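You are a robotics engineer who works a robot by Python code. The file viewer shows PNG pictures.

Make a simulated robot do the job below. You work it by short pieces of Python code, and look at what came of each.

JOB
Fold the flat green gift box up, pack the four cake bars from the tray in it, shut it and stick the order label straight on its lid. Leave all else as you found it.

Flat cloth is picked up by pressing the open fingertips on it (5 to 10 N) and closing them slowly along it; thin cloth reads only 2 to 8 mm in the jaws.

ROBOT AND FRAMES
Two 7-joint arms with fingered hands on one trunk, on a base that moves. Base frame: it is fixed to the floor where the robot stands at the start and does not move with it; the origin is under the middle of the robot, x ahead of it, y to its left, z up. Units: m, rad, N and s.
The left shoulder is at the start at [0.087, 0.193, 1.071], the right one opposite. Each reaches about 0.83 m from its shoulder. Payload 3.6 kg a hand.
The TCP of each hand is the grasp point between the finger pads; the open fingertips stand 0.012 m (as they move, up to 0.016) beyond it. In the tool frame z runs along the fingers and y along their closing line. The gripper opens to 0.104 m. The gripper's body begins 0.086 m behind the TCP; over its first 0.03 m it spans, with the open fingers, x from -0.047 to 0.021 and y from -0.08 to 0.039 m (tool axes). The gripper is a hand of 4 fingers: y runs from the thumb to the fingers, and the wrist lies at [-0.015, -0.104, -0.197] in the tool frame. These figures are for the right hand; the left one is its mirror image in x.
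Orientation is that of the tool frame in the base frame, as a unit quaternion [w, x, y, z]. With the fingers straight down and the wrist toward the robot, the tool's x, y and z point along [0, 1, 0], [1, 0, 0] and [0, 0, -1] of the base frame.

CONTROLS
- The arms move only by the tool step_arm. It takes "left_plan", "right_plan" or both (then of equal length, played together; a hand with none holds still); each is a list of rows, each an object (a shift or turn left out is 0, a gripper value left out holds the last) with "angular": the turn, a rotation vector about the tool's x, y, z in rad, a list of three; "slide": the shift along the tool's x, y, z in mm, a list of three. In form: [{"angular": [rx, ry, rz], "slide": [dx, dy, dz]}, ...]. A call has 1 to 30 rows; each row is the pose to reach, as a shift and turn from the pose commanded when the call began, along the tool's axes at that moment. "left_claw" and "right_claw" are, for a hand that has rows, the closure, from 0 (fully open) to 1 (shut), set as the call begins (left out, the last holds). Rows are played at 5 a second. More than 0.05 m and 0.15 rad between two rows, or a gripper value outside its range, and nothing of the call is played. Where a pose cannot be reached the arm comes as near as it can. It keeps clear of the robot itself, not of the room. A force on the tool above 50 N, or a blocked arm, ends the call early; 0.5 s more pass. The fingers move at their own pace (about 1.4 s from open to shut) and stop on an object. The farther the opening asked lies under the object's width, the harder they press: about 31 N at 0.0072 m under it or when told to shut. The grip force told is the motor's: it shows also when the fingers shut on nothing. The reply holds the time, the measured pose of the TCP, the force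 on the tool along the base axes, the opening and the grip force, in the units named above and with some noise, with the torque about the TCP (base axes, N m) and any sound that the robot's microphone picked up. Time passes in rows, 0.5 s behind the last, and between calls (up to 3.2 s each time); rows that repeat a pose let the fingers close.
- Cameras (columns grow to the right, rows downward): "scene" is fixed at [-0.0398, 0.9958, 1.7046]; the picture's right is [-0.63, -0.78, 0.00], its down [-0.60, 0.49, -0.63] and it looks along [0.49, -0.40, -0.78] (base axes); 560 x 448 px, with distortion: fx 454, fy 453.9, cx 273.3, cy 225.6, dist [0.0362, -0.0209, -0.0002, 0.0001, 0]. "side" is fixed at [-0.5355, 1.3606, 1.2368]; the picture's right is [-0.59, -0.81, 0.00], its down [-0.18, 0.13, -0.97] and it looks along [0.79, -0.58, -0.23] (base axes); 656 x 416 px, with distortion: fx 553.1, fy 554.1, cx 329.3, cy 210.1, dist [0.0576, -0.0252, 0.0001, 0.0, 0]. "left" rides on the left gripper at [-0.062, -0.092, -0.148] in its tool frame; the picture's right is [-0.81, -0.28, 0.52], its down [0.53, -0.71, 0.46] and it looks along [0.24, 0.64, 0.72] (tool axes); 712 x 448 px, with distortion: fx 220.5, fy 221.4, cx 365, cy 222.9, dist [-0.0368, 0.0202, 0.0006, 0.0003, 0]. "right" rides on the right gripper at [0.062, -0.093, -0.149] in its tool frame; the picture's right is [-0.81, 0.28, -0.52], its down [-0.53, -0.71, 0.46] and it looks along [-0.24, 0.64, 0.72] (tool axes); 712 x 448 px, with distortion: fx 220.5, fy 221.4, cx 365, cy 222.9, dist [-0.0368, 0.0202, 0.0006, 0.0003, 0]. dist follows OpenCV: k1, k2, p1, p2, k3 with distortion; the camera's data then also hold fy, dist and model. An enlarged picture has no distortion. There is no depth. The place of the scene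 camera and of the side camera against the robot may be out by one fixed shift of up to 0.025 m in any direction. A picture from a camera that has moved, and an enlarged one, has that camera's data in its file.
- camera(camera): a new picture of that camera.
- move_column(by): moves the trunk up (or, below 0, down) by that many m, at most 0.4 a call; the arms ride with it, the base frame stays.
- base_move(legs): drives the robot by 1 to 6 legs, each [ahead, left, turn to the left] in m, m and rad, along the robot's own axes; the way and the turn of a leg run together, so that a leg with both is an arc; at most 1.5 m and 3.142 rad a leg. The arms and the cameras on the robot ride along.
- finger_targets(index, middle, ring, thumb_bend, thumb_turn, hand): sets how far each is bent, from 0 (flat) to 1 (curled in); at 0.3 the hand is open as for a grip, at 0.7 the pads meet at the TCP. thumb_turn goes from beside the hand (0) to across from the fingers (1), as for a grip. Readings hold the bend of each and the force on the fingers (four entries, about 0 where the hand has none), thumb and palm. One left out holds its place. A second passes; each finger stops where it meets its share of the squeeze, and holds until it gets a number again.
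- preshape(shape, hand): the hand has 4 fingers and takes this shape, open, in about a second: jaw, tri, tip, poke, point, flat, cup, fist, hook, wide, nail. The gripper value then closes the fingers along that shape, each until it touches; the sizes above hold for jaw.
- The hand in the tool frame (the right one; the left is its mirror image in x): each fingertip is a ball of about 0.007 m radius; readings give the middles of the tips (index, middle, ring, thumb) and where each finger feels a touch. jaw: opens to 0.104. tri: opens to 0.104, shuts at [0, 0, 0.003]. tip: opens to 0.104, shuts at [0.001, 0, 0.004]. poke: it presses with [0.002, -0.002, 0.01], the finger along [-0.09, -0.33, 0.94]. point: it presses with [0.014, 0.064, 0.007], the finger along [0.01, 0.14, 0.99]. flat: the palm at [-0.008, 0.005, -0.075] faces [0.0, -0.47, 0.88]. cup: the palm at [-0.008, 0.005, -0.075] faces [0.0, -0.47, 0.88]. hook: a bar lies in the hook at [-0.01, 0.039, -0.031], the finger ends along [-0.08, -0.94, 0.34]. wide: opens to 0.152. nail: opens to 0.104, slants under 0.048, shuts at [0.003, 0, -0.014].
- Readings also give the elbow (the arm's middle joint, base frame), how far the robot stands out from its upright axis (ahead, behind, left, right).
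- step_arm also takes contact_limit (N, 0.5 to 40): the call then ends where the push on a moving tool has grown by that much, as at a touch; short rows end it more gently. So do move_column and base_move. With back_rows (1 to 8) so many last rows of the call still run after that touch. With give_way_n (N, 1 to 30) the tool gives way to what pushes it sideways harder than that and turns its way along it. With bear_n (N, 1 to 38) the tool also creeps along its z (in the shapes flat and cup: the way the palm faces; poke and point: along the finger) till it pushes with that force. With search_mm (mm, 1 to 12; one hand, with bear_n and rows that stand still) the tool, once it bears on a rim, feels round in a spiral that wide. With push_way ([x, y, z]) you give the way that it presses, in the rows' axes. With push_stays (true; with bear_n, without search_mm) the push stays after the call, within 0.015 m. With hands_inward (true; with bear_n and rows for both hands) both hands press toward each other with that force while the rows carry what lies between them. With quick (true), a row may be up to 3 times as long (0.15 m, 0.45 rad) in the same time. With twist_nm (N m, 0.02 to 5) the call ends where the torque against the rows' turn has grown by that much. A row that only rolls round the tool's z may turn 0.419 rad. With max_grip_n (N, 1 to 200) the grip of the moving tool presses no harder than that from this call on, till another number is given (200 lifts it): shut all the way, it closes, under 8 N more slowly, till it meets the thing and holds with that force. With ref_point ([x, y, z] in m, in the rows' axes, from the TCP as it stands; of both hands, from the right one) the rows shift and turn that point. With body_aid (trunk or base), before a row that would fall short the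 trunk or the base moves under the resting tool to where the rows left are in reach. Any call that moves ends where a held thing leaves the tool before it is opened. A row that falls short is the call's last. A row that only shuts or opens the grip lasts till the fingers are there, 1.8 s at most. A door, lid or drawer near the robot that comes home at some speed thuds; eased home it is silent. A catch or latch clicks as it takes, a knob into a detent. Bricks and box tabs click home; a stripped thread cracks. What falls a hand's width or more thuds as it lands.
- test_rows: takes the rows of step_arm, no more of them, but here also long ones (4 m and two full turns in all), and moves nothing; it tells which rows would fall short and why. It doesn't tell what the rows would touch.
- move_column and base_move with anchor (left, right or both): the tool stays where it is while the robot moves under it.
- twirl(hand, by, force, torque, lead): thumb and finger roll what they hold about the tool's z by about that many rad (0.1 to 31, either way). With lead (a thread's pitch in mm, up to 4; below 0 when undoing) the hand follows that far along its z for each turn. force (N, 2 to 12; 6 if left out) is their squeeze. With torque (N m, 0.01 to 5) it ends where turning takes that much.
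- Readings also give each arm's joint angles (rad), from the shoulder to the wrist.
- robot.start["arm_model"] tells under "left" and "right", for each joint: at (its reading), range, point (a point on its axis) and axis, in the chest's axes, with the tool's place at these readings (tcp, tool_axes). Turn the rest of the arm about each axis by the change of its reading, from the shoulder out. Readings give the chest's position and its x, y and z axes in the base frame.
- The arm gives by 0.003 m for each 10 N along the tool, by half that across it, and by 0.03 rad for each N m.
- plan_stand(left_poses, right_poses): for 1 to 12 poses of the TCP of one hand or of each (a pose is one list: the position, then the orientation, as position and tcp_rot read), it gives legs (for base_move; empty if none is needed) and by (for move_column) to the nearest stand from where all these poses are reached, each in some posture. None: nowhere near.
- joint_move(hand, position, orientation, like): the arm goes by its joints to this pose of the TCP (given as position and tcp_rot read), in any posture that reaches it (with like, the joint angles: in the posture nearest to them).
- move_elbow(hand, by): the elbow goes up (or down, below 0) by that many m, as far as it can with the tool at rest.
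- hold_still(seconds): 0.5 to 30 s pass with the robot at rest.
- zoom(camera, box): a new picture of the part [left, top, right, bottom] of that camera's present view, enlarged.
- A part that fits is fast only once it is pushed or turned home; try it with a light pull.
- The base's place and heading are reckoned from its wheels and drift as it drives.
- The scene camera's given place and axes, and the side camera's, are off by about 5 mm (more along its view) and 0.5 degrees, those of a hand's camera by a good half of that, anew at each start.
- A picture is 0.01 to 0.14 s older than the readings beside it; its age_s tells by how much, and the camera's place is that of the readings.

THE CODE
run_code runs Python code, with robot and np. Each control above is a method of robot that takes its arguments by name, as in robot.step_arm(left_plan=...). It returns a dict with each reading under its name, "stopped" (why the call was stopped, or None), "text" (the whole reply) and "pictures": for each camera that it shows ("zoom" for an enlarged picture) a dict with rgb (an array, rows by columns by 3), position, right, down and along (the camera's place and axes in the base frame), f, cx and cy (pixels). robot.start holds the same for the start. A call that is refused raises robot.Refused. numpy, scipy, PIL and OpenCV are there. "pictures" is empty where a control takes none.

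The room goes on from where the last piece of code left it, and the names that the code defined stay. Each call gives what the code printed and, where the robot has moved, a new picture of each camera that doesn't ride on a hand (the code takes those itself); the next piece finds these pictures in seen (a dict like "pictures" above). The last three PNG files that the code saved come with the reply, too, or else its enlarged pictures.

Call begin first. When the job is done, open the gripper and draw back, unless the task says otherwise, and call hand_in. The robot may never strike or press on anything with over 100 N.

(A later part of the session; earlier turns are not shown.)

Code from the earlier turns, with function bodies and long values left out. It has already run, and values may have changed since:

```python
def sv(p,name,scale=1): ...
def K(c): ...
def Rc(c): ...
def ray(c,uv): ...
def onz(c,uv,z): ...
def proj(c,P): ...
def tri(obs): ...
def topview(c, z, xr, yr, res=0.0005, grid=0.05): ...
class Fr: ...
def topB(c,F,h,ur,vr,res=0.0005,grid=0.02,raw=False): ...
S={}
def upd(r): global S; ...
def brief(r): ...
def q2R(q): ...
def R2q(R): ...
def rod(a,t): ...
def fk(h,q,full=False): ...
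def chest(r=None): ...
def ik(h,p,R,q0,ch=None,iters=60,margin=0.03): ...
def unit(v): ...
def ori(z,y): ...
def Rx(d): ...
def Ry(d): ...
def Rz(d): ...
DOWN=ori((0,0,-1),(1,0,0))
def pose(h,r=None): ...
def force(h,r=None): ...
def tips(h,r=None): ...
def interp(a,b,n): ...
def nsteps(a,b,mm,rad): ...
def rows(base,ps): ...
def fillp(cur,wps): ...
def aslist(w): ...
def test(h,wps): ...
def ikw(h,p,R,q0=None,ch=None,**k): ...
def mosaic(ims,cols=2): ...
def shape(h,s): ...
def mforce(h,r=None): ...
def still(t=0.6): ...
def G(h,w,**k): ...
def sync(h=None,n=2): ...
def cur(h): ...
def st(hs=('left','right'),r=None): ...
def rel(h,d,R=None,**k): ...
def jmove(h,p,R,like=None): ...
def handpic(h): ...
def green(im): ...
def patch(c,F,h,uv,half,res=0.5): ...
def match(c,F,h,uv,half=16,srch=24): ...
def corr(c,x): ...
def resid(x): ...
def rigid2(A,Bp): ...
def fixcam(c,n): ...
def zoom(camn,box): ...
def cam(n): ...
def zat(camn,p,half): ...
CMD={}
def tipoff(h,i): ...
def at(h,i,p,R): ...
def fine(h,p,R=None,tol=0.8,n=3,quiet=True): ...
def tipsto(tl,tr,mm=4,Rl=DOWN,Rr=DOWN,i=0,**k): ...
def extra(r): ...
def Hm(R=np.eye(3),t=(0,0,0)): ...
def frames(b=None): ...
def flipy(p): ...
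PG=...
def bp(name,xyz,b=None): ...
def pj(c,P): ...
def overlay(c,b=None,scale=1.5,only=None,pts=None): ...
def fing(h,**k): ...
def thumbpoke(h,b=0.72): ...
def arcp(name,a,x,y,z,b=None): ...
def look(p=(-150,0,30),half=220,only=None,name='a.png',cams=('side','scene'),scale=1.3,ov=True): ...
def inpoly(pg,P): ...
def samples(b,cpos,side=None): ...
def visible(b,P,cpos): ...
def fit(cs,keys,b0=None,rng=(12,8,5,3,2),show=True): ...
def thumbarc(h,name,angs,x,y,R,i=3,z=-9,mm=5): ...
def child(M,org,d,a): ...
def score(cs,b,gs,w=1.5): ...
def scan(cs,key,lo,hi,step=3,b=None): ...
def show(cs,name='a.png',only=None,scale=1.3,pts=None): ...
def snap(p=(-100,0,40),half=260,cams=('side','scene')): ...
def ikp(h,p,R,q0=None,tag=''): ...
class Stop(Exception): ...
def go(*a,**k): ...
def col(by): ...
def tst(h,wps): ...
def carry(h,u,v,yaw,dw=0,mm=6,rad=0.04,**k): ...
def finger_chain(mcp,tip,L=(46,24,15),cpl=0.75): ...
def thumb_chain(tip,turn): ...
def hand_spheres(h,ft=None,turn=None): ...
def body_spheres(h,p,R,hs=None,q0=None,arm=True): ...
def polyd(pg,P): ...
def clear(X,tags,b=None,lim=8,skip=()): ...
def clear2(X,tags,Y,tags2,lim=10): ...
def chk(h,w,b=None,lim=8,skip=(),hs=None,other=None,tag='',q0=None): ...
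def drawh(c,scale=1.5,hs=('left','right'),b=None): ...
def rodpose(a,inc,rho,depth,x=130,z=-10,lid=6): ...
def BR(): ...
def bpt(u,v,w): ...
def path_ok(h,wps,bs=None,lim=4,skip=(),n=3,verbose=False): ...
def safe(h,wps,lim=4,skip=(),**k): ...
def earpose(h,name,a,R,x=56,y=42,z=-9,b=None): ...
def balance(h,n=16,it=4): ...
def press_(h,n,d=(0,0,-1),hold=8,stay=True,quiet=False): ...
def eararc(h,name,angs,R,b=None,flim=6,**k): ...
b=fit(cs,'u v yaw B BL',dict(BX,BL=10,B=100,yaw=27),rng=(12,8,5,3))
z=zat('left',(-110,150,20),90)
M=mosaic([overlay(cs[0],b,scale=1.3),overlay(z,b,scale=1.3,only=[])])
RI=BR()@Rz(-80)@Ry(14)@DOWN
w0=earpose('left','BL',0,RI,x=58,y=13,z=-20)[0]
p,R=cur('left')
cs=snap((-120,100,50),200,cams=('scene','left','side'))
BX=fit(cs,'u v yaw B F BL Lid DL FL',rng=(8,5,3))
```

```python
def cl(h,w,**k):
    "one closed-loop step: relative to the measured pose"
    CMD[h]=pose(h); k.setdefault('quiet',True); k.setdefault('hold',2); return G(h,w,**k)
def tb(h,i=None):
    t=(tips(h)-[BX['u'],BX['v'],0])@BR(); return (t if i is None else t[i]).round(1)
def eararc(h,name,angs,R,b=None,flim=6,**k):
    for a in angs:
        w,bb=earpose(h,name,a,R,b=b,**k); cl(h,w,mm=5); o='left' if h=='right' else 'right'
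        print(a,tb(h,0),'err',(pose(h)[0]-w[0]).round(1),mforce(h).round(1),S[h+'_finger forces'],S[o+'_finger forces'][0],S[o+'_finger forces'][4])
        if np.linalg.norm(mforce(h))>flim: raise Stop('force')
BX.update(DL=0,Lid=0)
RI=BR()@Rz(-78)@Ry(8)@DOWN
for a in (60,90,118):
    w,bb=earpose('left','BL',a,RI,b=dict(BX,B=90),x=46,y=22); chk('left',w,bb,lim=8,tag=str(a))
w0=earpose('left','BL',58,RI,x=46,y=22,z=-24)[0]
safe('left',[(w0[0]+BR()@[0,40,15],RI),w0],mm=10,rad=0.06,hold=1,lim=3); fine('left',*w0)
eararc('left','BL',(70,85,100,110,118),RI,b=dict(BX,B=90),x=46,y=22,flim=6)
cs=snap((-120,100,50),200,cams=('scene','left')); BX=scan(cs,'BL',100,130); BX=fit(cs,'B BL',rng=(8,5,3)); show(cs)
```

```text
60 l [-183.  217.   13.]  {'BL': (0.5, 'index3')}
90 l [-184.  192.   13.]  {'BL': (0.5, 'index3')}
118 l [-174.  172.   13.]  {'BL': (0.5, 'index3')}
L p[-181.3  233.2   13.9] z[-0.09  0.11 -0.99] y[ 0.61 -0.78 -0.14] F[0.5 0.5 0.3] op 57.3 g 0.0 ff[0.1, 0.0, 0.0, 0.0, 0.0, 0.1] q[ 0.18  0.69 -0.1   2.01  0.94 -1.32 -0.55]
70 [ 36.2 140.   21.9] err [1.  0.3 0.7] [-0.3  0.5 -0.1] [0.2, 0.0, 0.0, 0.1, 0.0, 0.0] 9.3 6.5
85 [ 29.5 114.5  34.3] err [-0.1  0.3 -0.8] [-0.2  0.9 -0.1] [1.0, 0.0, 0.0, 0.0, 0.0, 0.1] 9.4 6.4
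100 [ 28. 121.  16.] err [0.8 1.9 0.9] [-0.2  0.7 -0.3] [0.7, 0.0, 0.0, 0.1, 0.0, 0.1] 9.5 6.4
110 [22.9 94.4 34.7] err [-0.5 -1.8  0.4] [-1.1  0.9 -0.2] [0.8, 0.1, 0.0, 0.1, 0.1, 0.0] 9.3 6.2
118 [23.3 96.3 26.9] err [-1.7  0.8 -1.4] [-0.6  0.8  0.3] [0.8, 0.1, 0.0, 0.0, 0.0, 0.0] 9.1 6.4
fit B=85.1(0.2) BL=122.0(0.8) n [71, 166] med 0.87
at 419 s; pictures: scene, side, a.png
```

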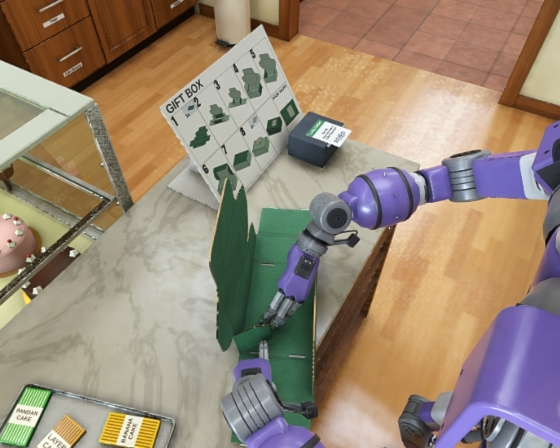

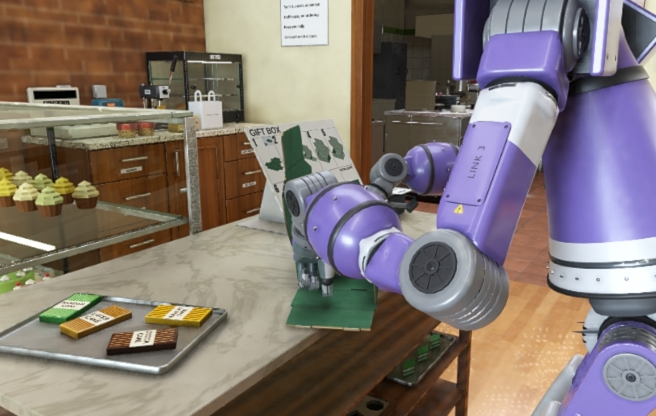

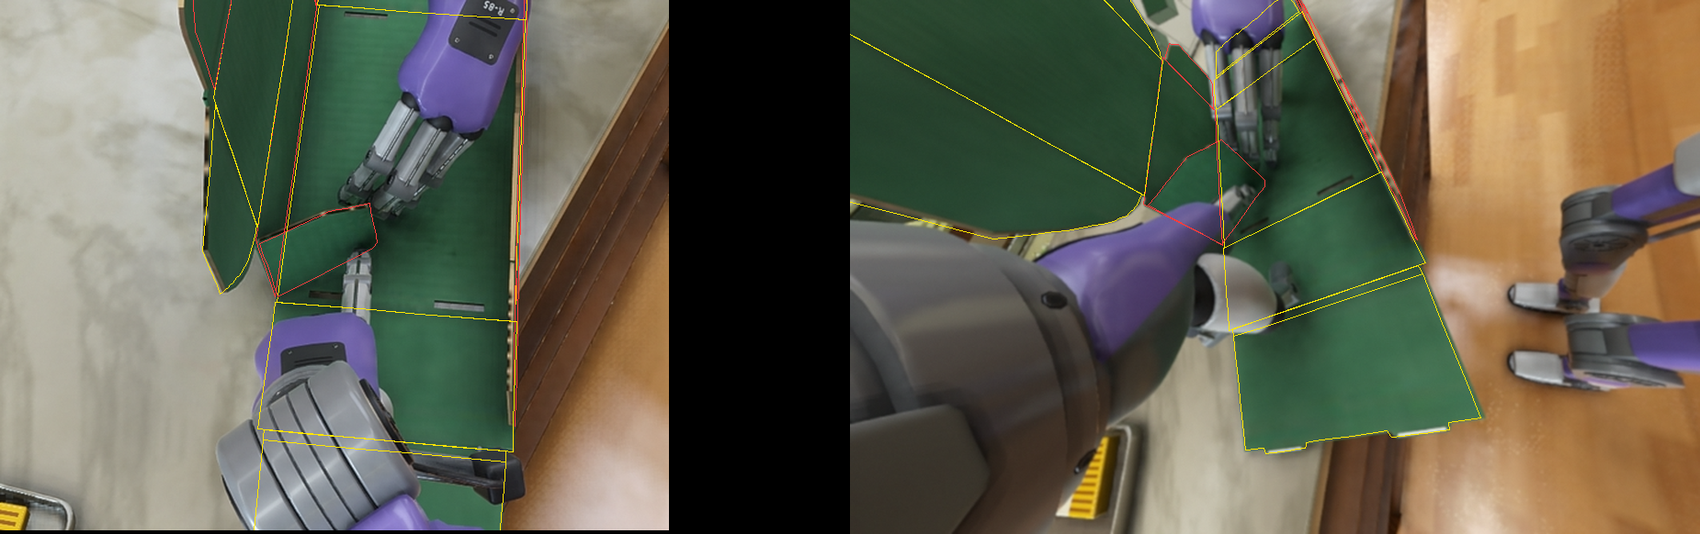

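```python
print(S['left_fingertips'][0],S['left_bend'])
p,R=pose('left')
cl('left',[(p+BR()@[0,20,0],R),(p+BR()@[0,45,3],R)],mm=5); print(S['left_fingertips'][0],S['left_bend'])
cl('left',(p+BR()@[-5,110,40],R),mm=12); print(S['left_fingertips'][0],S['left_bend'])
cs=snap((-120,100,50),200,cams=('scene','left')); BX=scan(cs,'BL',80,110); BX=scan(cs,'B',80,100,1); BX=fit(cs,'u v yaw B F BL FL Lid DL',rng=(8,5,3)); show(cs)
```

```text
[-0.0209, 0.1031, -0.035] [0.0, 1.0, 1.0, 0.94, 0.9]
[-0.0116, 0.096, -0.0255] [0.0, 1.0, 1.0, 0.94, 0.9]
[-0.0116, 0.096, -0.0255] [0.0, 1.0, 1.0, 0.94, 0.9]
fit u=-104.7(0.2) v=-15.2(0.3) yaw=26.2(0.1) B=84.4(0.3) F=94.7(15.0) BL=85.3(0.5) FL=-0.5(15.0) Lid=-0.4(0.5) DL=4.8(0.5) n [102, 145] med 0.63
at 426 s; pictures: scene, side, a.png
```

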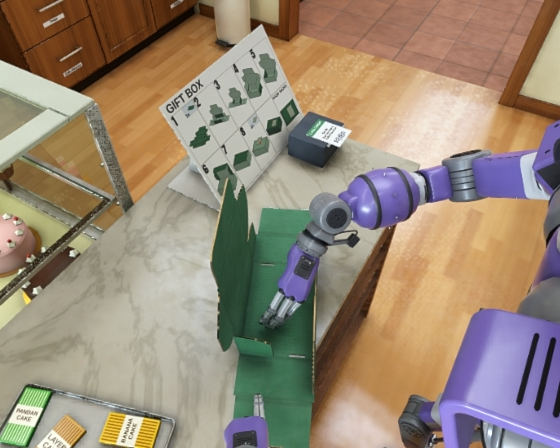

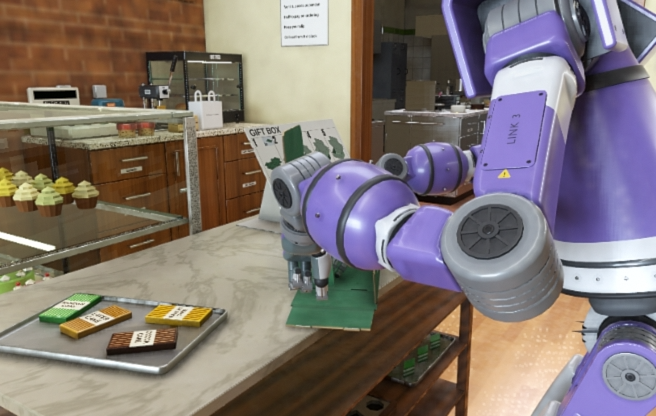

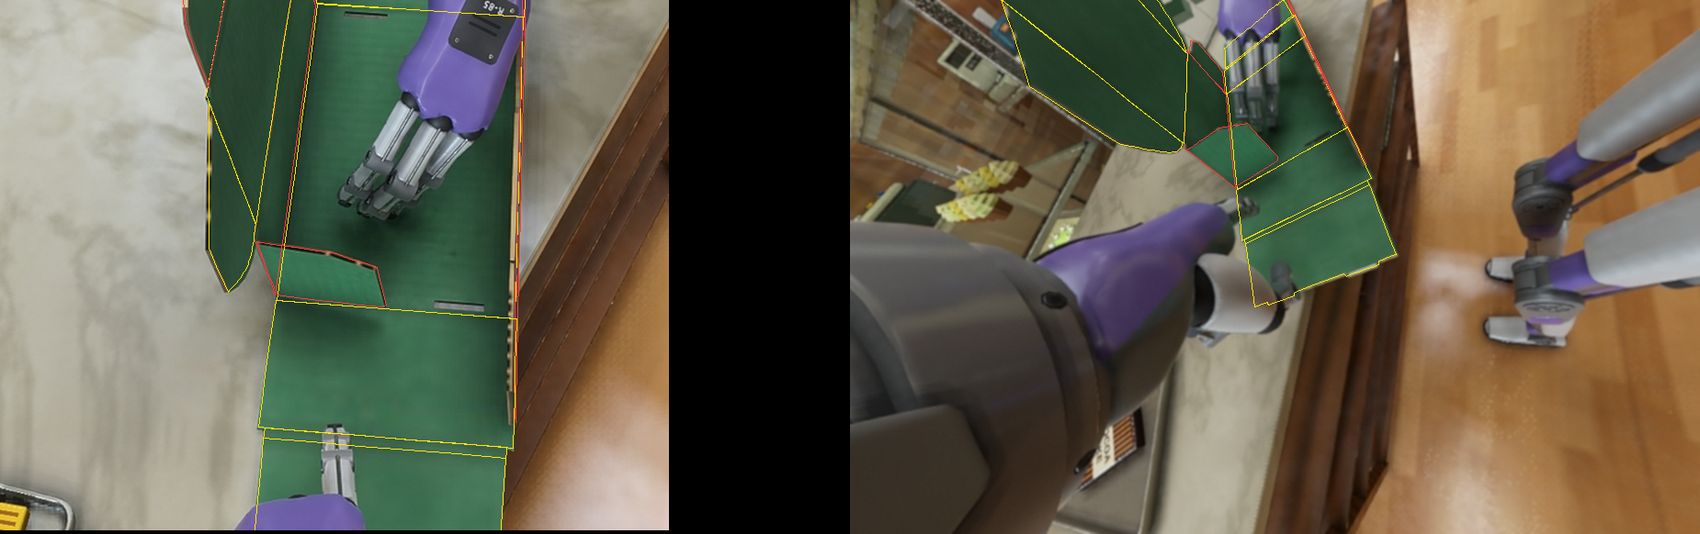

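```python
BX.update(Lid=0,DL=4,FL=0)
TI={'left':np.array([-11.5,96,-25.]),'right':np.array([11.5,96,-25.])}
def earpose(h,name,a,R,x=46,y=22,z=-9,b=None):
    bb=dict(b or BX); bb[name]=a; s=1 if PG[name][0,1]>0 else -1
    return (bp(name,(x,s*y,z),bb)-R@TI[h],R),bb
RI=BR()@Rz(-97)@Ry(10)@DOWN
for a in (0,30,60,90,122):
    w,bb=earpose('left','FL',a,RI,b=dict(BX,F=94 if a<40 else 91),x=48,y=14); q=chk('left',w,bb,lim=8,tag=str(a)); print(q.round(2))
w0=earpose('left','FL',0,RI,x=48,y=14,z=-26)[0]
wp=[(w0[0]+BR()@[10,65,45],RI),(w0[0]+BR()@[0,50,0],RI),w0]
print(path_ok('left',wp,lim=4),tst('left',wp))
```

```text
0 l [-271.  187.   10.]  {'FL': (-3.0, 'index1')}
[-0.    0.75 -0.19  2.24  0.93 -1.33 -0.68]
30 l [-248.  197.    8.]  {'FL': (0.6, 'index3'), 'SL': (6.4, 'index3')}
[ 0.07  0.76 -0.21  2.16  0.98 -1.33 -0.71]
60 l [-223.  194.    8.]  {'FL': (0.5, 'index3'), 'SL': (6.9, 'index3')}
[ 0.18  0.74 -0.26  2.09  0.99 -1.35 -0.71]
90 l [-203.  179.    8.]  {'FL': (0.4, 'index3'), 'SL': (6.7, 'index3')}
[ 0.28  0.7  -0.33  2.04  0.97 -1.37 -0.69]
122 l [-192.  154.    8.]  {'floor': (6.7, 'index3'), 'FL': (0.4, 'index3')}
[ 0.35  0.65 -0.4   2.02  0.92 -1.39 -0.64]
True True
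at 428 s; pictures: scene, side
```

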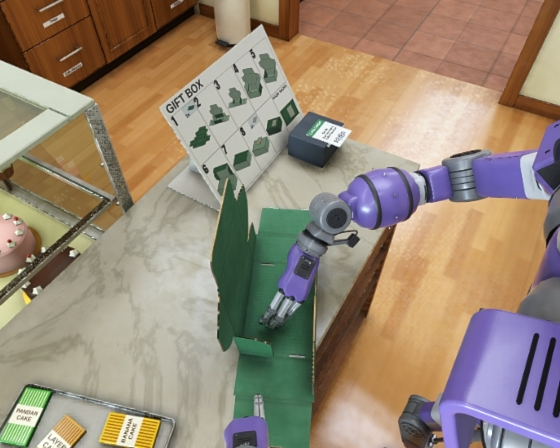

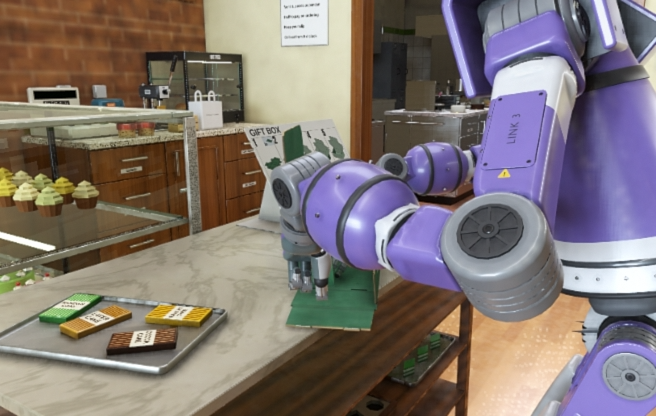

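```python
go(L=wp,mm=12,rad=0.06,hold=1,quiet=True); fine('left',*w0)
eararc('left','FL',(12,25,40),RI,b=dict(BX,F=94),x=48,y=13,flim=5)
eararc('left','FL',(60,80,100,112,124),RI,b=dict(BX,F=91),x=46,y=17,flim=5)
cs=snap((-180,70,50),200,cams=('scene','left')); b=scan(cs,'FL',100,135); b=fit(cs,'F FL',b,rng=(8,5,3)); M=mosaic([overlay(c,b,scale=1.1) for c in cs]); sv(M,'a.png')
still(2)
p,R=pose('left')
cl('left',[(p+BR()@[0,25,0],R),(p+BR()@[0,50,3],R)],mm=5)
cl('left',(p+BR()@[25,120,50],R),mm=12)
cs=snap((-150,70,50),200,cams=('scene','left')); BX=scan(cs,'FL',70,110); BX=scan(cs,'F',80,100,1); BX=fit(cs,'u v yaw B F BL FL',rng=(8,5,3)); show(cs,'b.png',scale=1.1)
```

```text
12 [-72.8 159.5  14.8] err [-0.6  0.  -0.6] [-0.9 -0.3  0.3] [1.0, 0.0, 0.0, 0.0, 0.0, 0.0] 9.3 6.4
25 [-64.9 156.   15.2] err [ 0.6 -0.  -0.7] [-1.1 -0.3 -0.6] [0.9, 0.0, 0.1, 0.0, 0.0, 0.1] 9.3 6.4
40 [-58.2 150.   19.6] err [-0.8 -1.1  1. ] [-0.9  0.   0.1] [1.0, 0.1, 0.0, 0.0, 0.1, 0.0] 9.2 6.4
60 [-31.8 135.   25.4] err [-0.4  0.9 -0.8] [-2.3  1.  -0.2] [1.3, 0.1, 0.0, 0.0, 0.0, 0.0] 9.2 6.2
80 [-38.6 128.9  21.3] err [-0.2 -0.1  1.2] [-0.3  1.  -0. ] [0.7, 0.1, 0.0, 0.1, 0.0, 0.0] 9.3 6.2
100 [-16.7 115.   15.1] err [ 1.3  0.4 -1.5] [-0.3  0.6  0.1] [0.8, 0.0, 0.0, 0.1, 0.0, 0.0] 9.4 6.4
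112 [-16.9  95.1  26.7] err [0.4 1.  1.1] [-0.2  1.4 -0.1] [0.9, 0.0, 0.0, 0.1, 0.0, 0.1] 9.4 6.3
124 [-35.6  85.9  26.5] err [-0.8  0.6 -0.1] [0.2 0.9 0.2] [1.4, 0.0, 0.0, 0.0, 0.0, 0.0] 9.4 6.1
fit F=102.8(0.4) FL=111.3(1.1) n [94, 133] med 1.00
fit u=-105.6(0.2) v=-15.7(0.3) yaw=25.8(0.0) B=84.3(0.1) F=90.2(0.2) BL=84.9(0.5) FL=96.7(0.6) n [127, 198] med 0.69
at 458 s; pictures: scene, side, a.png, b.png
```

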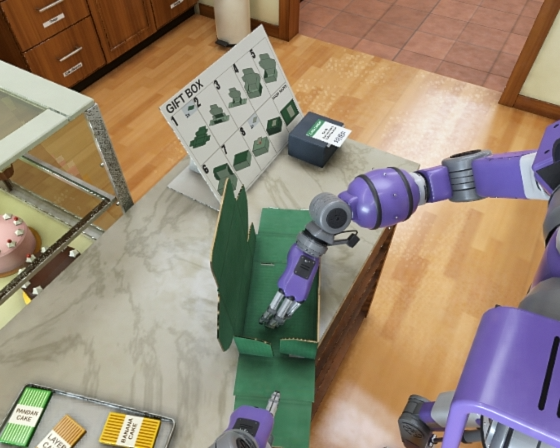

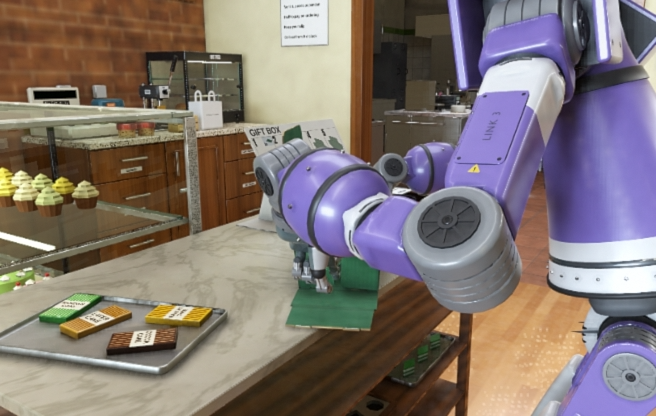

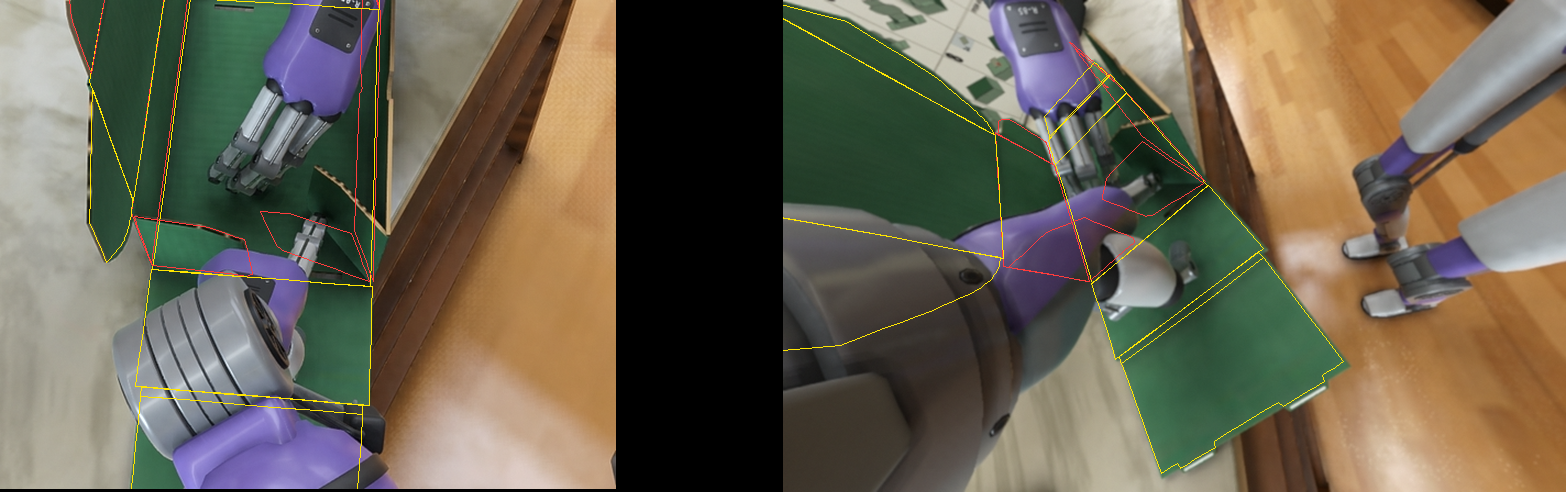

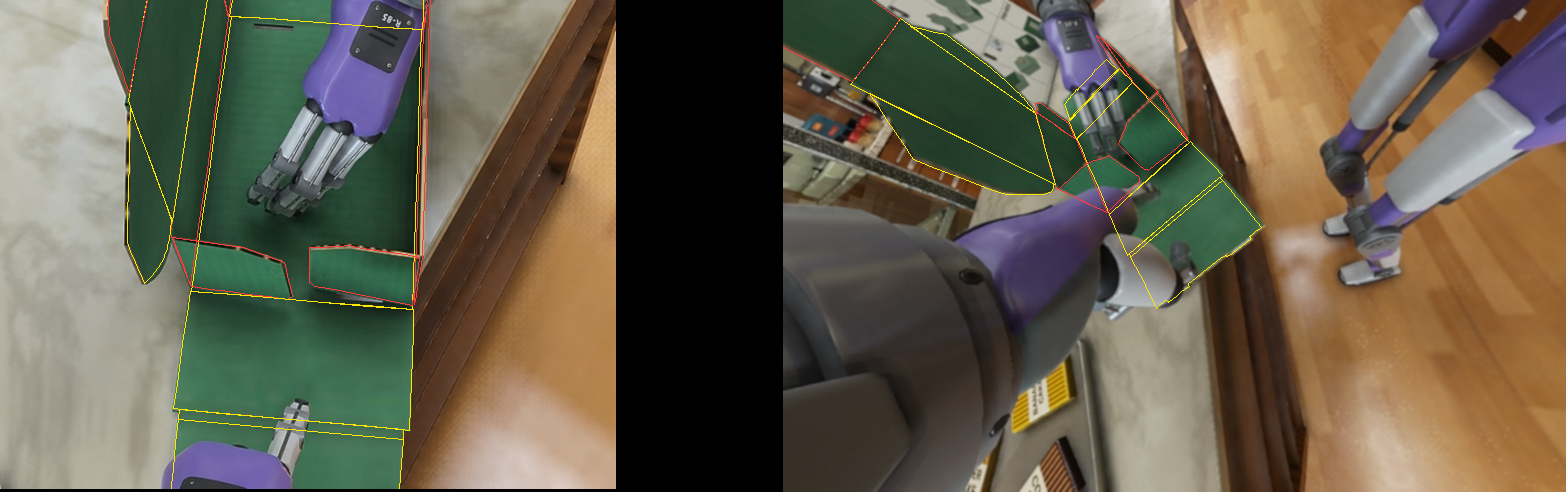

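```python
p,R=pose('right'); CMD['right']=(p,R)
go(R=[(p+[0,0,10],R),(p+[0,0,10]+BR()@[0,-22,0],R)],mm=8,quiet=True)
press_('right',15,hold=8,quiet=True); balance('right',15); print(tb('right'))
RS=BR()@Rz(-90)@Ry(-22)@DOWN
p0=bpt(-60,400,70)
safe('left',[(p0,RS)],mm=15,rad=0.08,quiet=True)
shape('left','flat'); still(0.6); print(S['left_fingertips']); FT={'left':np.array(S['left_fingertips'][1])*1000}
def sidepose(h,s,a,il,inc,x=40,uu=0,z=-9,off=None):
    k='L' if s>0 else 'R'; bb=dict(BX); bb['S'+k]=a; bb['I'+k]=il
    R=BR()@Rz(-90*s)@Ry(-(42-inc))@DOWN
    return (bp('I'+k,(x,-s*uu,z),bb)-R@(FT[h] if off is None else off),R),bb
planA=[(0,0,18,38,-48,-24),(8,12,18,40,-48,-9),(20,16,18,40,-45,-9),(35,18,18,40,-35,-9),(50,18,20,40,-20,-9),(65,18,24,40,-10,-9),(80,18,28,42,-5,-9),(89,25,32,44,-5,-9),(90,50,40,46,-5,-9),(90,75,48,48,-5,-9),(90,95,55,48,-5,-9)]
q=None
for a in planA:
    w,bb=sidepose('left',1,*a); q=chk('left',w,bb,lim=8,tag=str(a[:2]),q0=q)
print(clear(*body_spheres('right',*pose('right'))[:2],dict(BX,SL=90,IL=110),lim=15))
```

```text
!! right off by 8.8 mm 0.010 rad
hold [9.2, 0.0, 0.1, 0.1, 5.0, 0.1] [[-113.6, 20.5, 8.8], [-99.0, 25.1, 14.6], [-66.6, -92.3, 7.8]]
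[[  8.6  36.1   8.8]
 [ 23.7  33.8  14.6]
 [ 37.1  32.4  26.3]
 [  1.7 -86.    7.8]]
[[-0.0121, 0.0956, -0.024], [0.0113, 0.1061, -0.0208], [0.0336, 0.0977, -0.0241], [-0.0411, 0.0566, -0.047]]
(0, 0) l [-300.  251.  -85.]  {'IL': (0.5, 'index2')}
(8, 12) l [-301.  253.  -43.]  {'IL': (0.0, 'index2')}
(20, 16) l [-295.  248.  -14.]  {'IL': (0.5, 'middle3')}
(35, 18) l [-279.  237.   16.]  {'IL': (0.5, 'middle3')}
(50, 18) l [-257.  225.   43.]  {'IL': (0.5, 'middle3')}
(65, 18) l [-237.  207.   66.]  {'IL': (0.5, 'middle3')}
(80, 18) l [-220.  184.   84.]  {'IL': (0.5, 'middle3')}
(89, 25) l [-210.  162.   93.]  {'IL': (0.5, 'middle3')}
(90, 50) l [-202.  146.  101.]  {'IL': (0.5, 'middle3')}
(90, 75) l [-196.  133.  100.]  {'IL': (0.5, 'middle3')}
(90, 95) l [-193.  128.   96.]  {'IL': (0.5, 'middle3')}
{'counter': (2.0, 'index3'), 'floor': (-1.0, 'index3'), 'IL': (-3.3, 'ring2')}
at 468 s; pictures: scene, side
```

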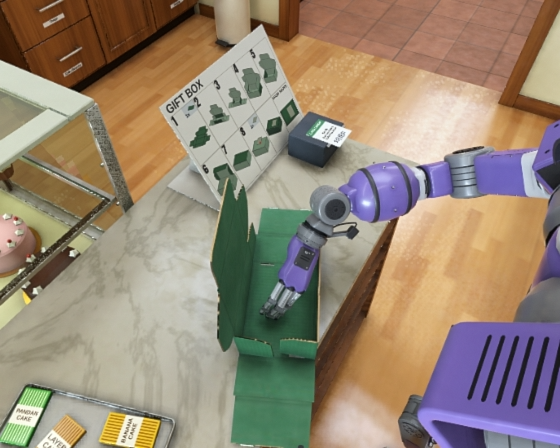

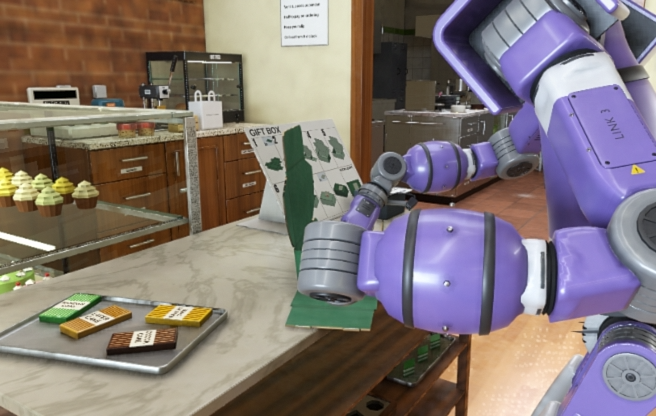

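```python
p,R=pose('right'); CMD['right']=(p,R)
go(R=(p+[0,0,12],R),mm=6,quiet=True,hold=1)
go(R=(None,None),rc=0.3,hold=3,quiet=True)
def holdat(h,u,v,R,n=15,above=14):
    ph=bpt(u,v,10)-R@(tipoff(h,0)+tipoff(h,3))/2
    cl(h,(ph+[0,0,above],R),mm=10); fine(h,ph+[0,0,5],R)
    press_(h,n,hold=8,quiet=True); balance(h,n); print(tb(h).tolist())
holdat('right',0,-42,BR()@Ry(-24)@Rz(86)@DOWN)
print(clear(*body_spheres('right',*pose('right'))[:2],dict(BX,SL=90,IL=110),lim=20))
w0=sidepose('left',1,0,0,18,38,-48,-26)[0]
wp=[(w0[0]+BR()@[0,75,30],w0[1]),(w0[0]+BR()@[0,62,0],w0[1]),w0]
safe('left',wp,lim=0,mm=12,hold=1); fine('left',*w0); print(tb('left'))
cs=snap((-200,120,30),200,cams=('scene','left')); BX=fit(cs,'u v yaw B F BL FL',rng=(8,5,3)); show(cs,scale=1.1)
```

```text
!! right off by 9.2 mm 0.010 rad
  !! right off by 9.6 mm 0.011 rad
hold [7.1, 0.0, 0.1, 0.1, 7.4, 0.1] [[-107.0, -13.9, 10.7], [-92.4, -8.1, 17.3], [-69.3, -85.0, 12.5]]
[[-0.4, 2.2, 10.7], [15.2, 1.0, 17.3], [29.1, 3.4, 27.8], [2.5, -78.2, 12.5]]
{'counter': (3.7, 'index3'), 'floor': (0.7, 'index3'), 'IL': (14.8, 'ring2')}
L p[-301.1  251.8  -84.6] z[ 0.18 -0.36 -0.91] y[ 0.39 -0.83  0.41] F[ 0.4 -0.3 -0.5] op 0.2 g 0.1 ff[0.1, 0.1, 0.0, 0.1, 0.1, 0.0] q[-0.22  0.37  0.36  1.57  1.63 -1.32 -1.82]
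[[ -73.8  248.3  -26.2]
 [ -50.4  237.3  -24.6]
 [ -28.1  246.2  -24.9]
 [-102.6  293.4  -21.2]]
fit u=-104.2(0.3) v=-12.5(0.3) yaw=26.4(0.1) B=85.0(0.1) F=88.7(0.3) BL=87.4(0.8) FL=98.2(0.9) n [136, 251] med 0.80
at 482 s; pictures: scene, side, a.png
```

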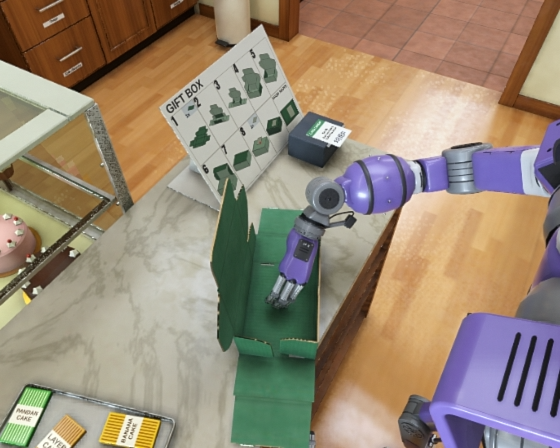

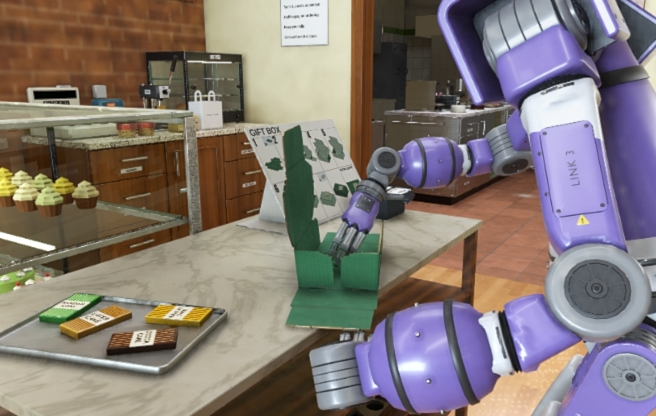

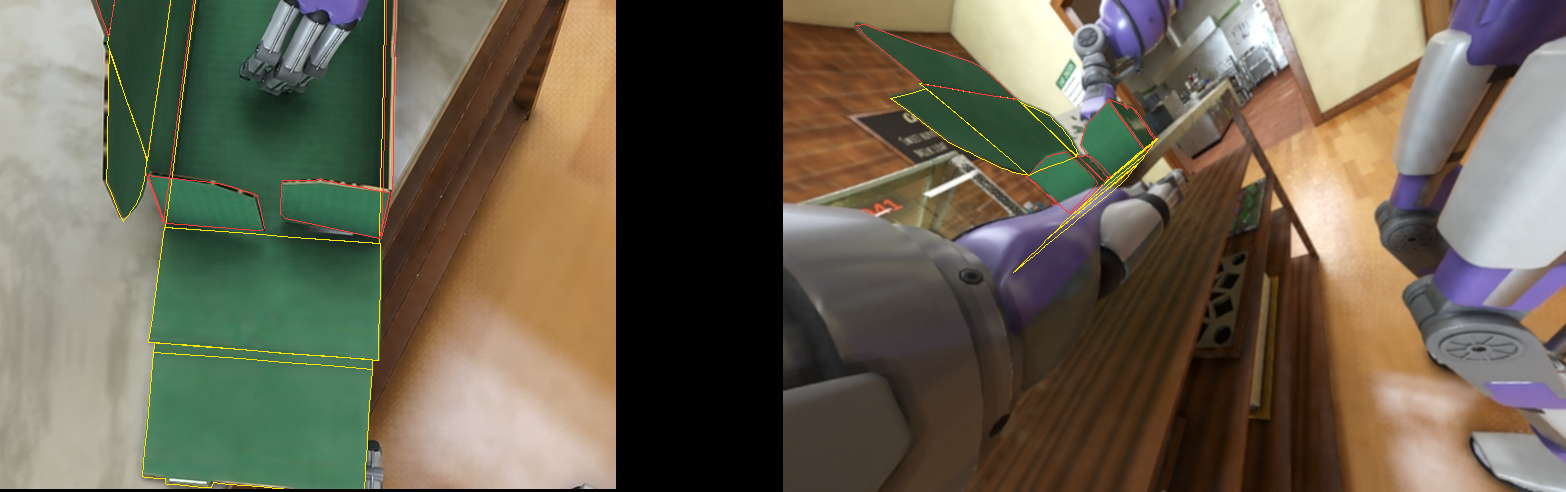

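```python
def runside(h,s,plan,flim=7):
    o='left' if h=='right' else 'right'
    for a in plan:
        w,bb=sidepose(h,s,*a); cl(h,w,mm=7,rad=0.06,hold=1)
        print(a[:2],tb(h,1),force(h).round(1),S[h+'_finger forces'],S[o+'_finger forces'][0],S[o+'_finger forces'][4],extra(S))
        if sum(S[h+'_finger forces'])>flim: raise Stop('force')
runside('left',1,planA[1:8])
cs=snap((-150,80,80),220,cams=('scene','left')); b=dict(BX,SL=85,IL=25); b=fit(cs,'B F SL IL',b,rng=(15,12,8,5,3)); M=mosaic([overlay(c,b,scale=1.1) for c in cs]); sv(M,'a.png')
```

```text
(8, 12) [-48.8 235.8  17.1] [ 0.2  0.2 -0.5] [0.0, 0.6, 0.0, 0.0, 0.1, 0.0] 7.2 8.2 
(20, 16) [-44.3 229.6  46.9] [ 0.   0.3 -1.2] [0.0, 1.2, 0.0, 0.0, 0.0, 0.1] 7.4 7.9 
(35, 18) [-37.9 214.7  76.1] [-1.2  0.7 -0.7] [0.0, 1.3, 0.1, 0.0, 0.0, 0.0] 7.0 8.2 
(50, 18) [-18.5 191.7 102.5] [-0.4  0.3 -0.7] [0.0, 1.0, 0.0, 0.0, 0.0, 0.0] 7.0 8.5 
(65, 18) [ -8.9 164.7 116.6] [-1.3  0.1 -0.3] [0.0, 0.7, 0.0, 0.1, 0.1, 0.0] 7.2 8.1 
(80, 18) [ -5.7 130.3 130.1] [-1.   0.8 -0.7] [0.0, 0.8, 0.0, 0.0, 0.0, 0.1] 7.1 8.2 
(89, 25) [ -7.4 105.8 128.8] [-1.2  1.3  0.1] [0.0, 1.9, 0.0, 0.0, 0.0, 0.1] 7.1 8.2 
fit B=85.4(0.1) F=90.7(0.6) SL=90.9(0.8) IL=21.8(2.0) n [116, 157] med 1.12
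at 494 s; pictures: scene, side, a.png
```

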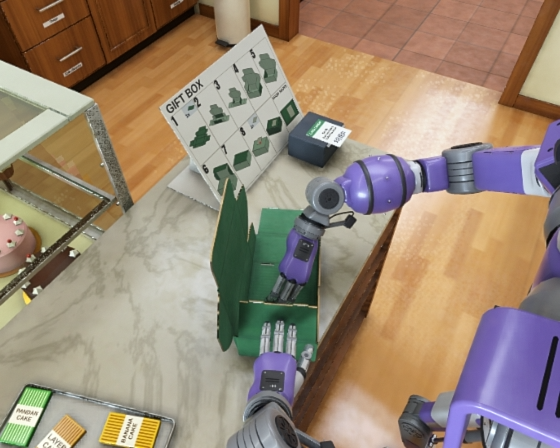

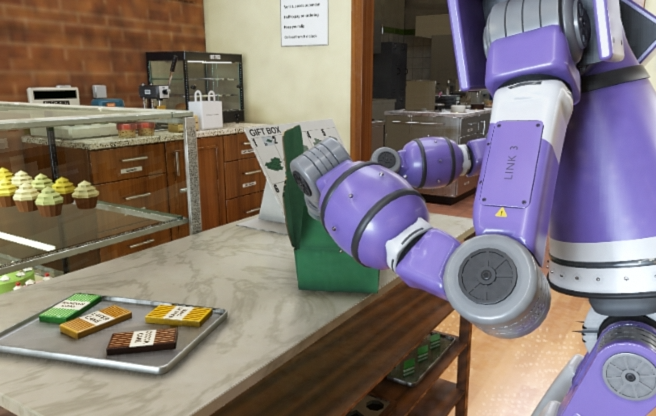

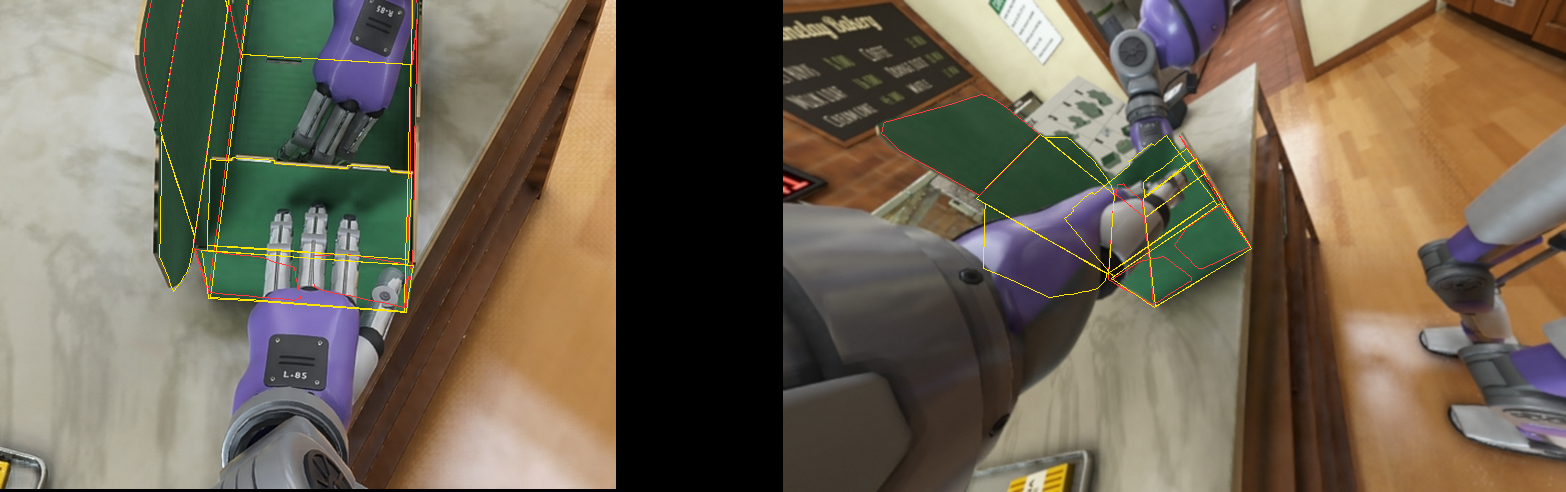

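```python
runside('left',1,[(90,45,38,46,-3,-9),(90,65,45,48,-3,-9),(90,85,52,48,-3,-9),(90,100,58,48,-3,-9)],flim=8)
cs=snap((-150,60,80),220,cams=('scene','left')); b=dict(BX,SL=88,IL=95); b=fit(cs,'B F SL IL',b,rng=(15,12,8,5,3)); M=mosaic([overlay(c,b,scale=1.1) for c in cs]); sv(M,'a.png')
```

```text
(90, 45) [ -1.   84.7 124.7] [-1.3  2.   1.8] [0.0, 1.8, 0.1, 0.0, 0.0, 0.0] 7.0 8.1 
(90, 65) [ -2.8  70.5 116.5] [-1.9  1.9  1. ] [0.1, 2.2, 0.1, 0.0, 0.1, 0.0] 7.3 8.0 
(90, 85) [ -4.8  59.5 100.8] [0.5 1.2 1.4] [0.1, 1.9, 0.0, 0.0, 0.1, 0.0] 6.9 8.2 
(90, 100) [-3.2 59.5 86.7] [ 0.2 -0.8  0.9] [0.0, 1.4, 0.0, 0.0, 0.0, 0.1] 7.1 8.1 
fit B=84.8(0.1) F=90.9(0.6) SL=96.1(1.1) IL=97.0(0.4) n [109, 128] med 1.14
at 499 s; pictures: scene, side, a.png
```

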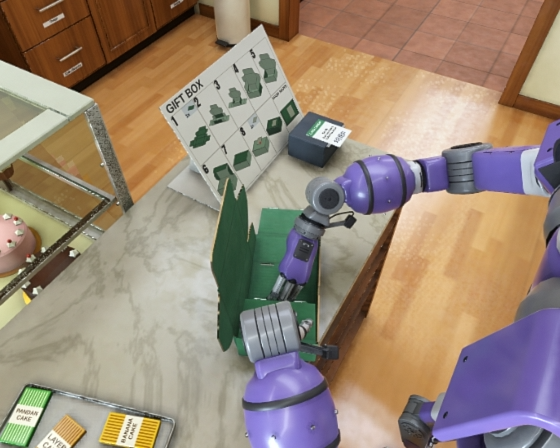

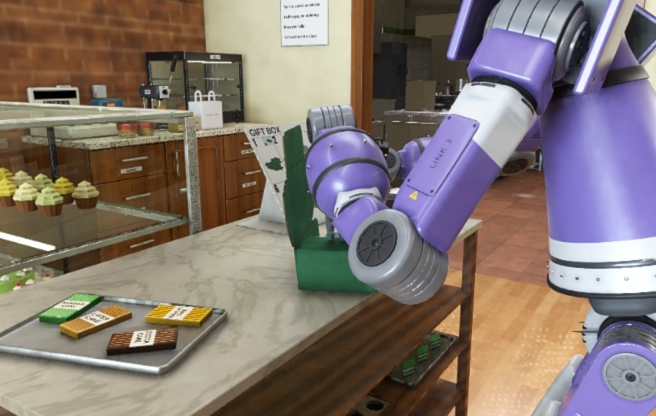

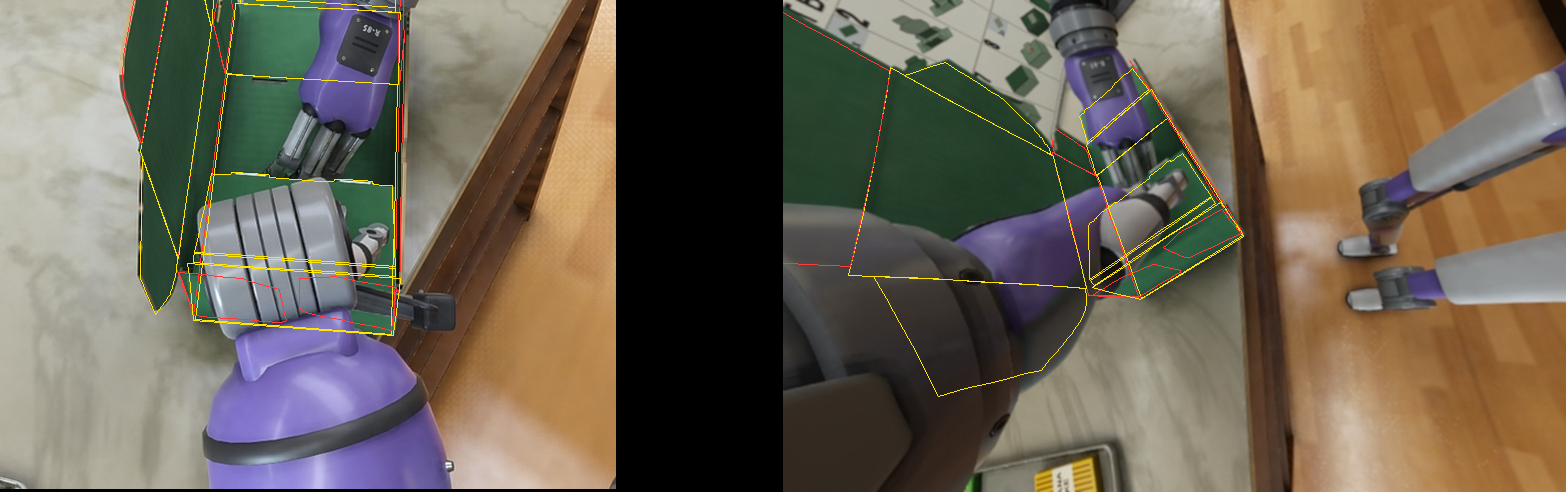

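```python
runside('left',1,[(90,75,48,48,-3,-9),(85,50,42,46,-3,-9),(70,40,36,44,-3,-10),(52,36,32,44,-3,-14)],flim=8)
p,R=pose('left'); cl('left',(p+BR()@[0,60,25],R),mm=10)
cs=snap((-160,110,80),220,cams=('scene','left')); b=dict(BX,SL=62,IL=50); b=scan(cs,'SL',45,85,2,b); b=scan(cs,'IL',20,80,3,b); b=fit(cs,'B F SL IL',b,rng=(15,12,8,5,3)); M=mosaic([overlay(c,b,scale=1.1) for c in cs]); sv(M,'a.png')
```

```text
(90, 75) [ -4.5  67.  106.5] [-0.9  0.2  1.5] [0.1, 0.9, 0.1, 0.0, 0.0, 0.1] 7.4 8.3 
(85, 50) [ -3.5  92.5 123.1] [ 0.8 -0.2  1.8] [0.1, 0.6, 0.0, 0.1, 0.0, 0.1] 7.3 8.0 
(70, 40) [ -3.8 136.7 123.4] [ 0.7 -0.4  0.2] [0.0, 0.0, 0.1, 0.0, 0.0, 0.1] 7.3 8.1 
(52, 36) [ -3.8 182.6 111.8] [-0.4 -0.  -0.6] [0.1, 0.0, 0.0, 0.0, 0.1, 0.0] 7.1 8.4 
fit B=85.0(0.1) F=101.5(0.5) SL=65.0(0.2) IL=59.0(0.6) n [107, 167] med 1.02
at 508 s; pictures: scene, side, a.png
```

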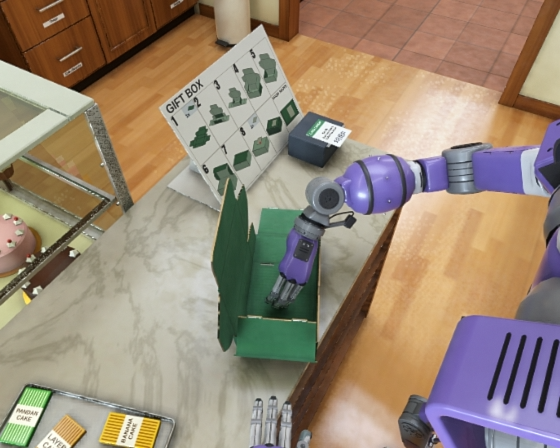

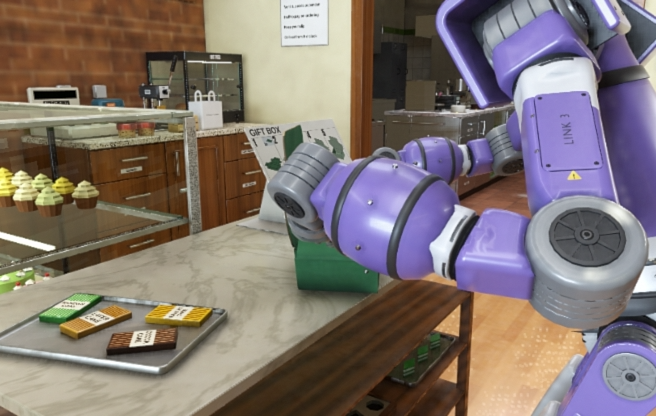

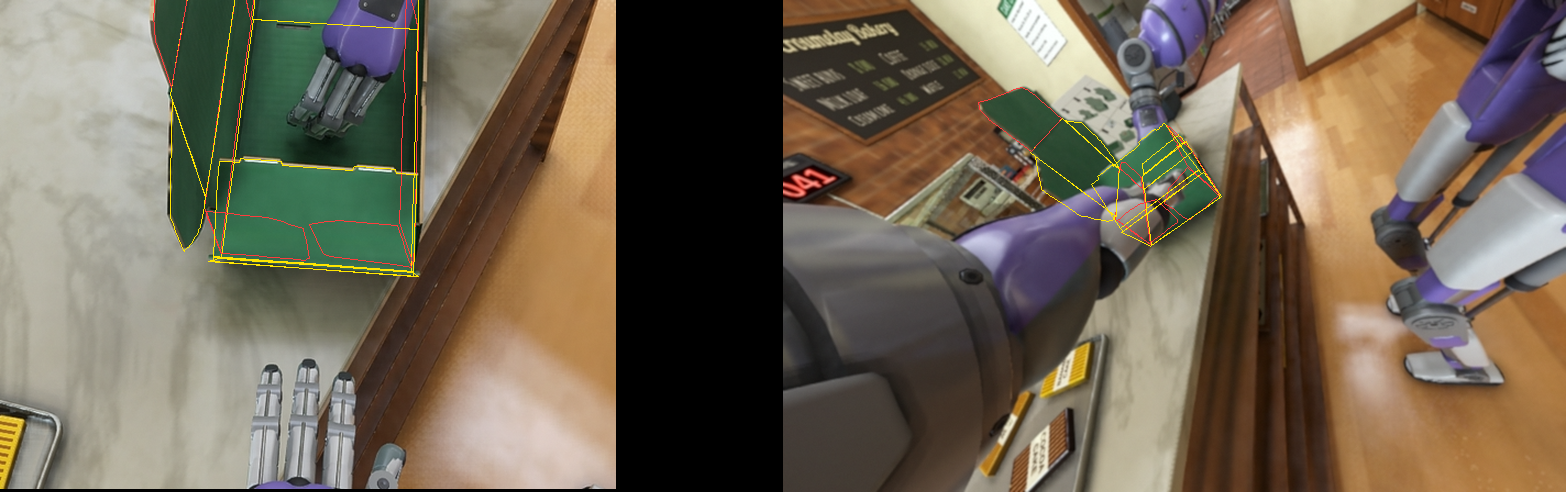

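```python
BX.update(SL=65,IL=59,F=89.5)
shape('left','jaw'); go(L=(None,None),lc=0.5,hold=4,quiet=True); print(S['left_fingertips'])
def jawtips(h,c):
    sx=1 if h=='right' else -1; y=7+52*(1-c)
    return np.array([(6*sx,y,3.5),(-10.8*sx,y,3.8),(-27*sx,y+0.7,0),(0,-y,2)])/1000
def rollpose(h,s,a,il,r,pitch=None,c=0.5,rt=60,gap=0.5,uu=-8):
    k='L' if s>0 else 'R'; bb=dict(BX); bb['S'+k]=a; bb['I'+k]=il
    Pf=bp('I'+k,(r,-s*uu,-8.5),bb)
    if pitch is None:
        Pt=bp('S'+k,(rt,-s*uu,-9-gap),bb); d=Pf-Pt; c=float(np.clip((118-np.linalg.norm(d))/104,0,1)); pitch=-np.degrees(np.arcsin(d[2]/np.linalg.norm(d)))
    R=BR()@Rz(-90*s)@Ry(pitch)@DOWN
    return (Pf-R@np.array([0,7+52*(1-c),3.5]),R),c,bb,pitch
planB=[dict(a=65,il=59,r=45,pitch=-40),dict(a=80,il=62,r=45,pitch=-38),dict(a=90,il=72,r=46,pitch=-30),dict(a=90,il=90,r=48,rt=66),dict(a=90,il=110,r=48,rt=62),dict(a=90,il=128,r=48,rt=55),dict(a=90,il=145,r=48,rt=48),dict(a=90,il=160,r=48,rt=42),dict(a=90,il=172,r=48,rt=38),dict(a=90,il=180,r=48,rt=36)]
q=None
for a in planB:
    w,c,bb,pit=rollpose('left',1,**a); q=chk('left',w,bb,lim=6,hs=hand_spheres('left',jawtips('left',c),1),tag=f"{a['a']} {a['il']} c{c:.2f} p{pit:.0f}",q0=q)
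```

```text
[[-0.0061, 0.0327, 0.0033], [0.0108, 0.0323, 0.0035], [0.026, 0.0345, 0.0003], [0.0003, -0.0348, 0.0036]]
65 59 c0.50 p-40 l [-181.  124.  105.]  {'IL': (-0.3, 'middle3')}
80 62 c0.50 p-38 l [-166.   94.  104.]  {'IL': (-0.3, 'middle3')}
90 72 c0.50 p-30 l [-155.   73.   97.]  {'SL': (3.2, 'thumb3'), 'PL': (4.8, 'thumb3'), 'IL': (-0.3, 'middle3')}
90 90 c0.47 p-23 l [-153.   68.   86.]  {'SL': (1.1, 'thumb3'), 'IL': (-0.3, 'middle3')}
90 110 c0.50 p-12 l [-153.   67.   75.]  {'SL': (0.8, 'thumb3'), 'IL': (-0.3, 'middle3')}
90 128 c0.55 p-5 l [-153.   68.   64.]  {'SL': (0.6, 'thumb3'), 'IL': (-0.2, 'middle3')}
90 145 c0.63 p1 l [-155.   71.   54.]  {'SL': (0.5, 'thumb3'), 'IL': (-0.2, 'middle3')}
90 160 c0.72 p5 l [-157.   76.   47.]  {'SL': (0.4, 'thumb3'), 'IL': (-0.1, 'middle3')}
90 172 c0.81 p8 l [-159.   80.   42.]  {'FL': (3.8, 'index3'), 'SL': (0.3, 'thumb3'), 'IL': (-0.1, 'middle3')}
90 180 c0.87 p10 l [-160.   82.   40.]  {'FL': (-2.7, 'index3'), 'SL': (0.2, 'thumb3'), 'IL': (-0.1, 'middle3')}
at 511 s; pictures: scene, side
```

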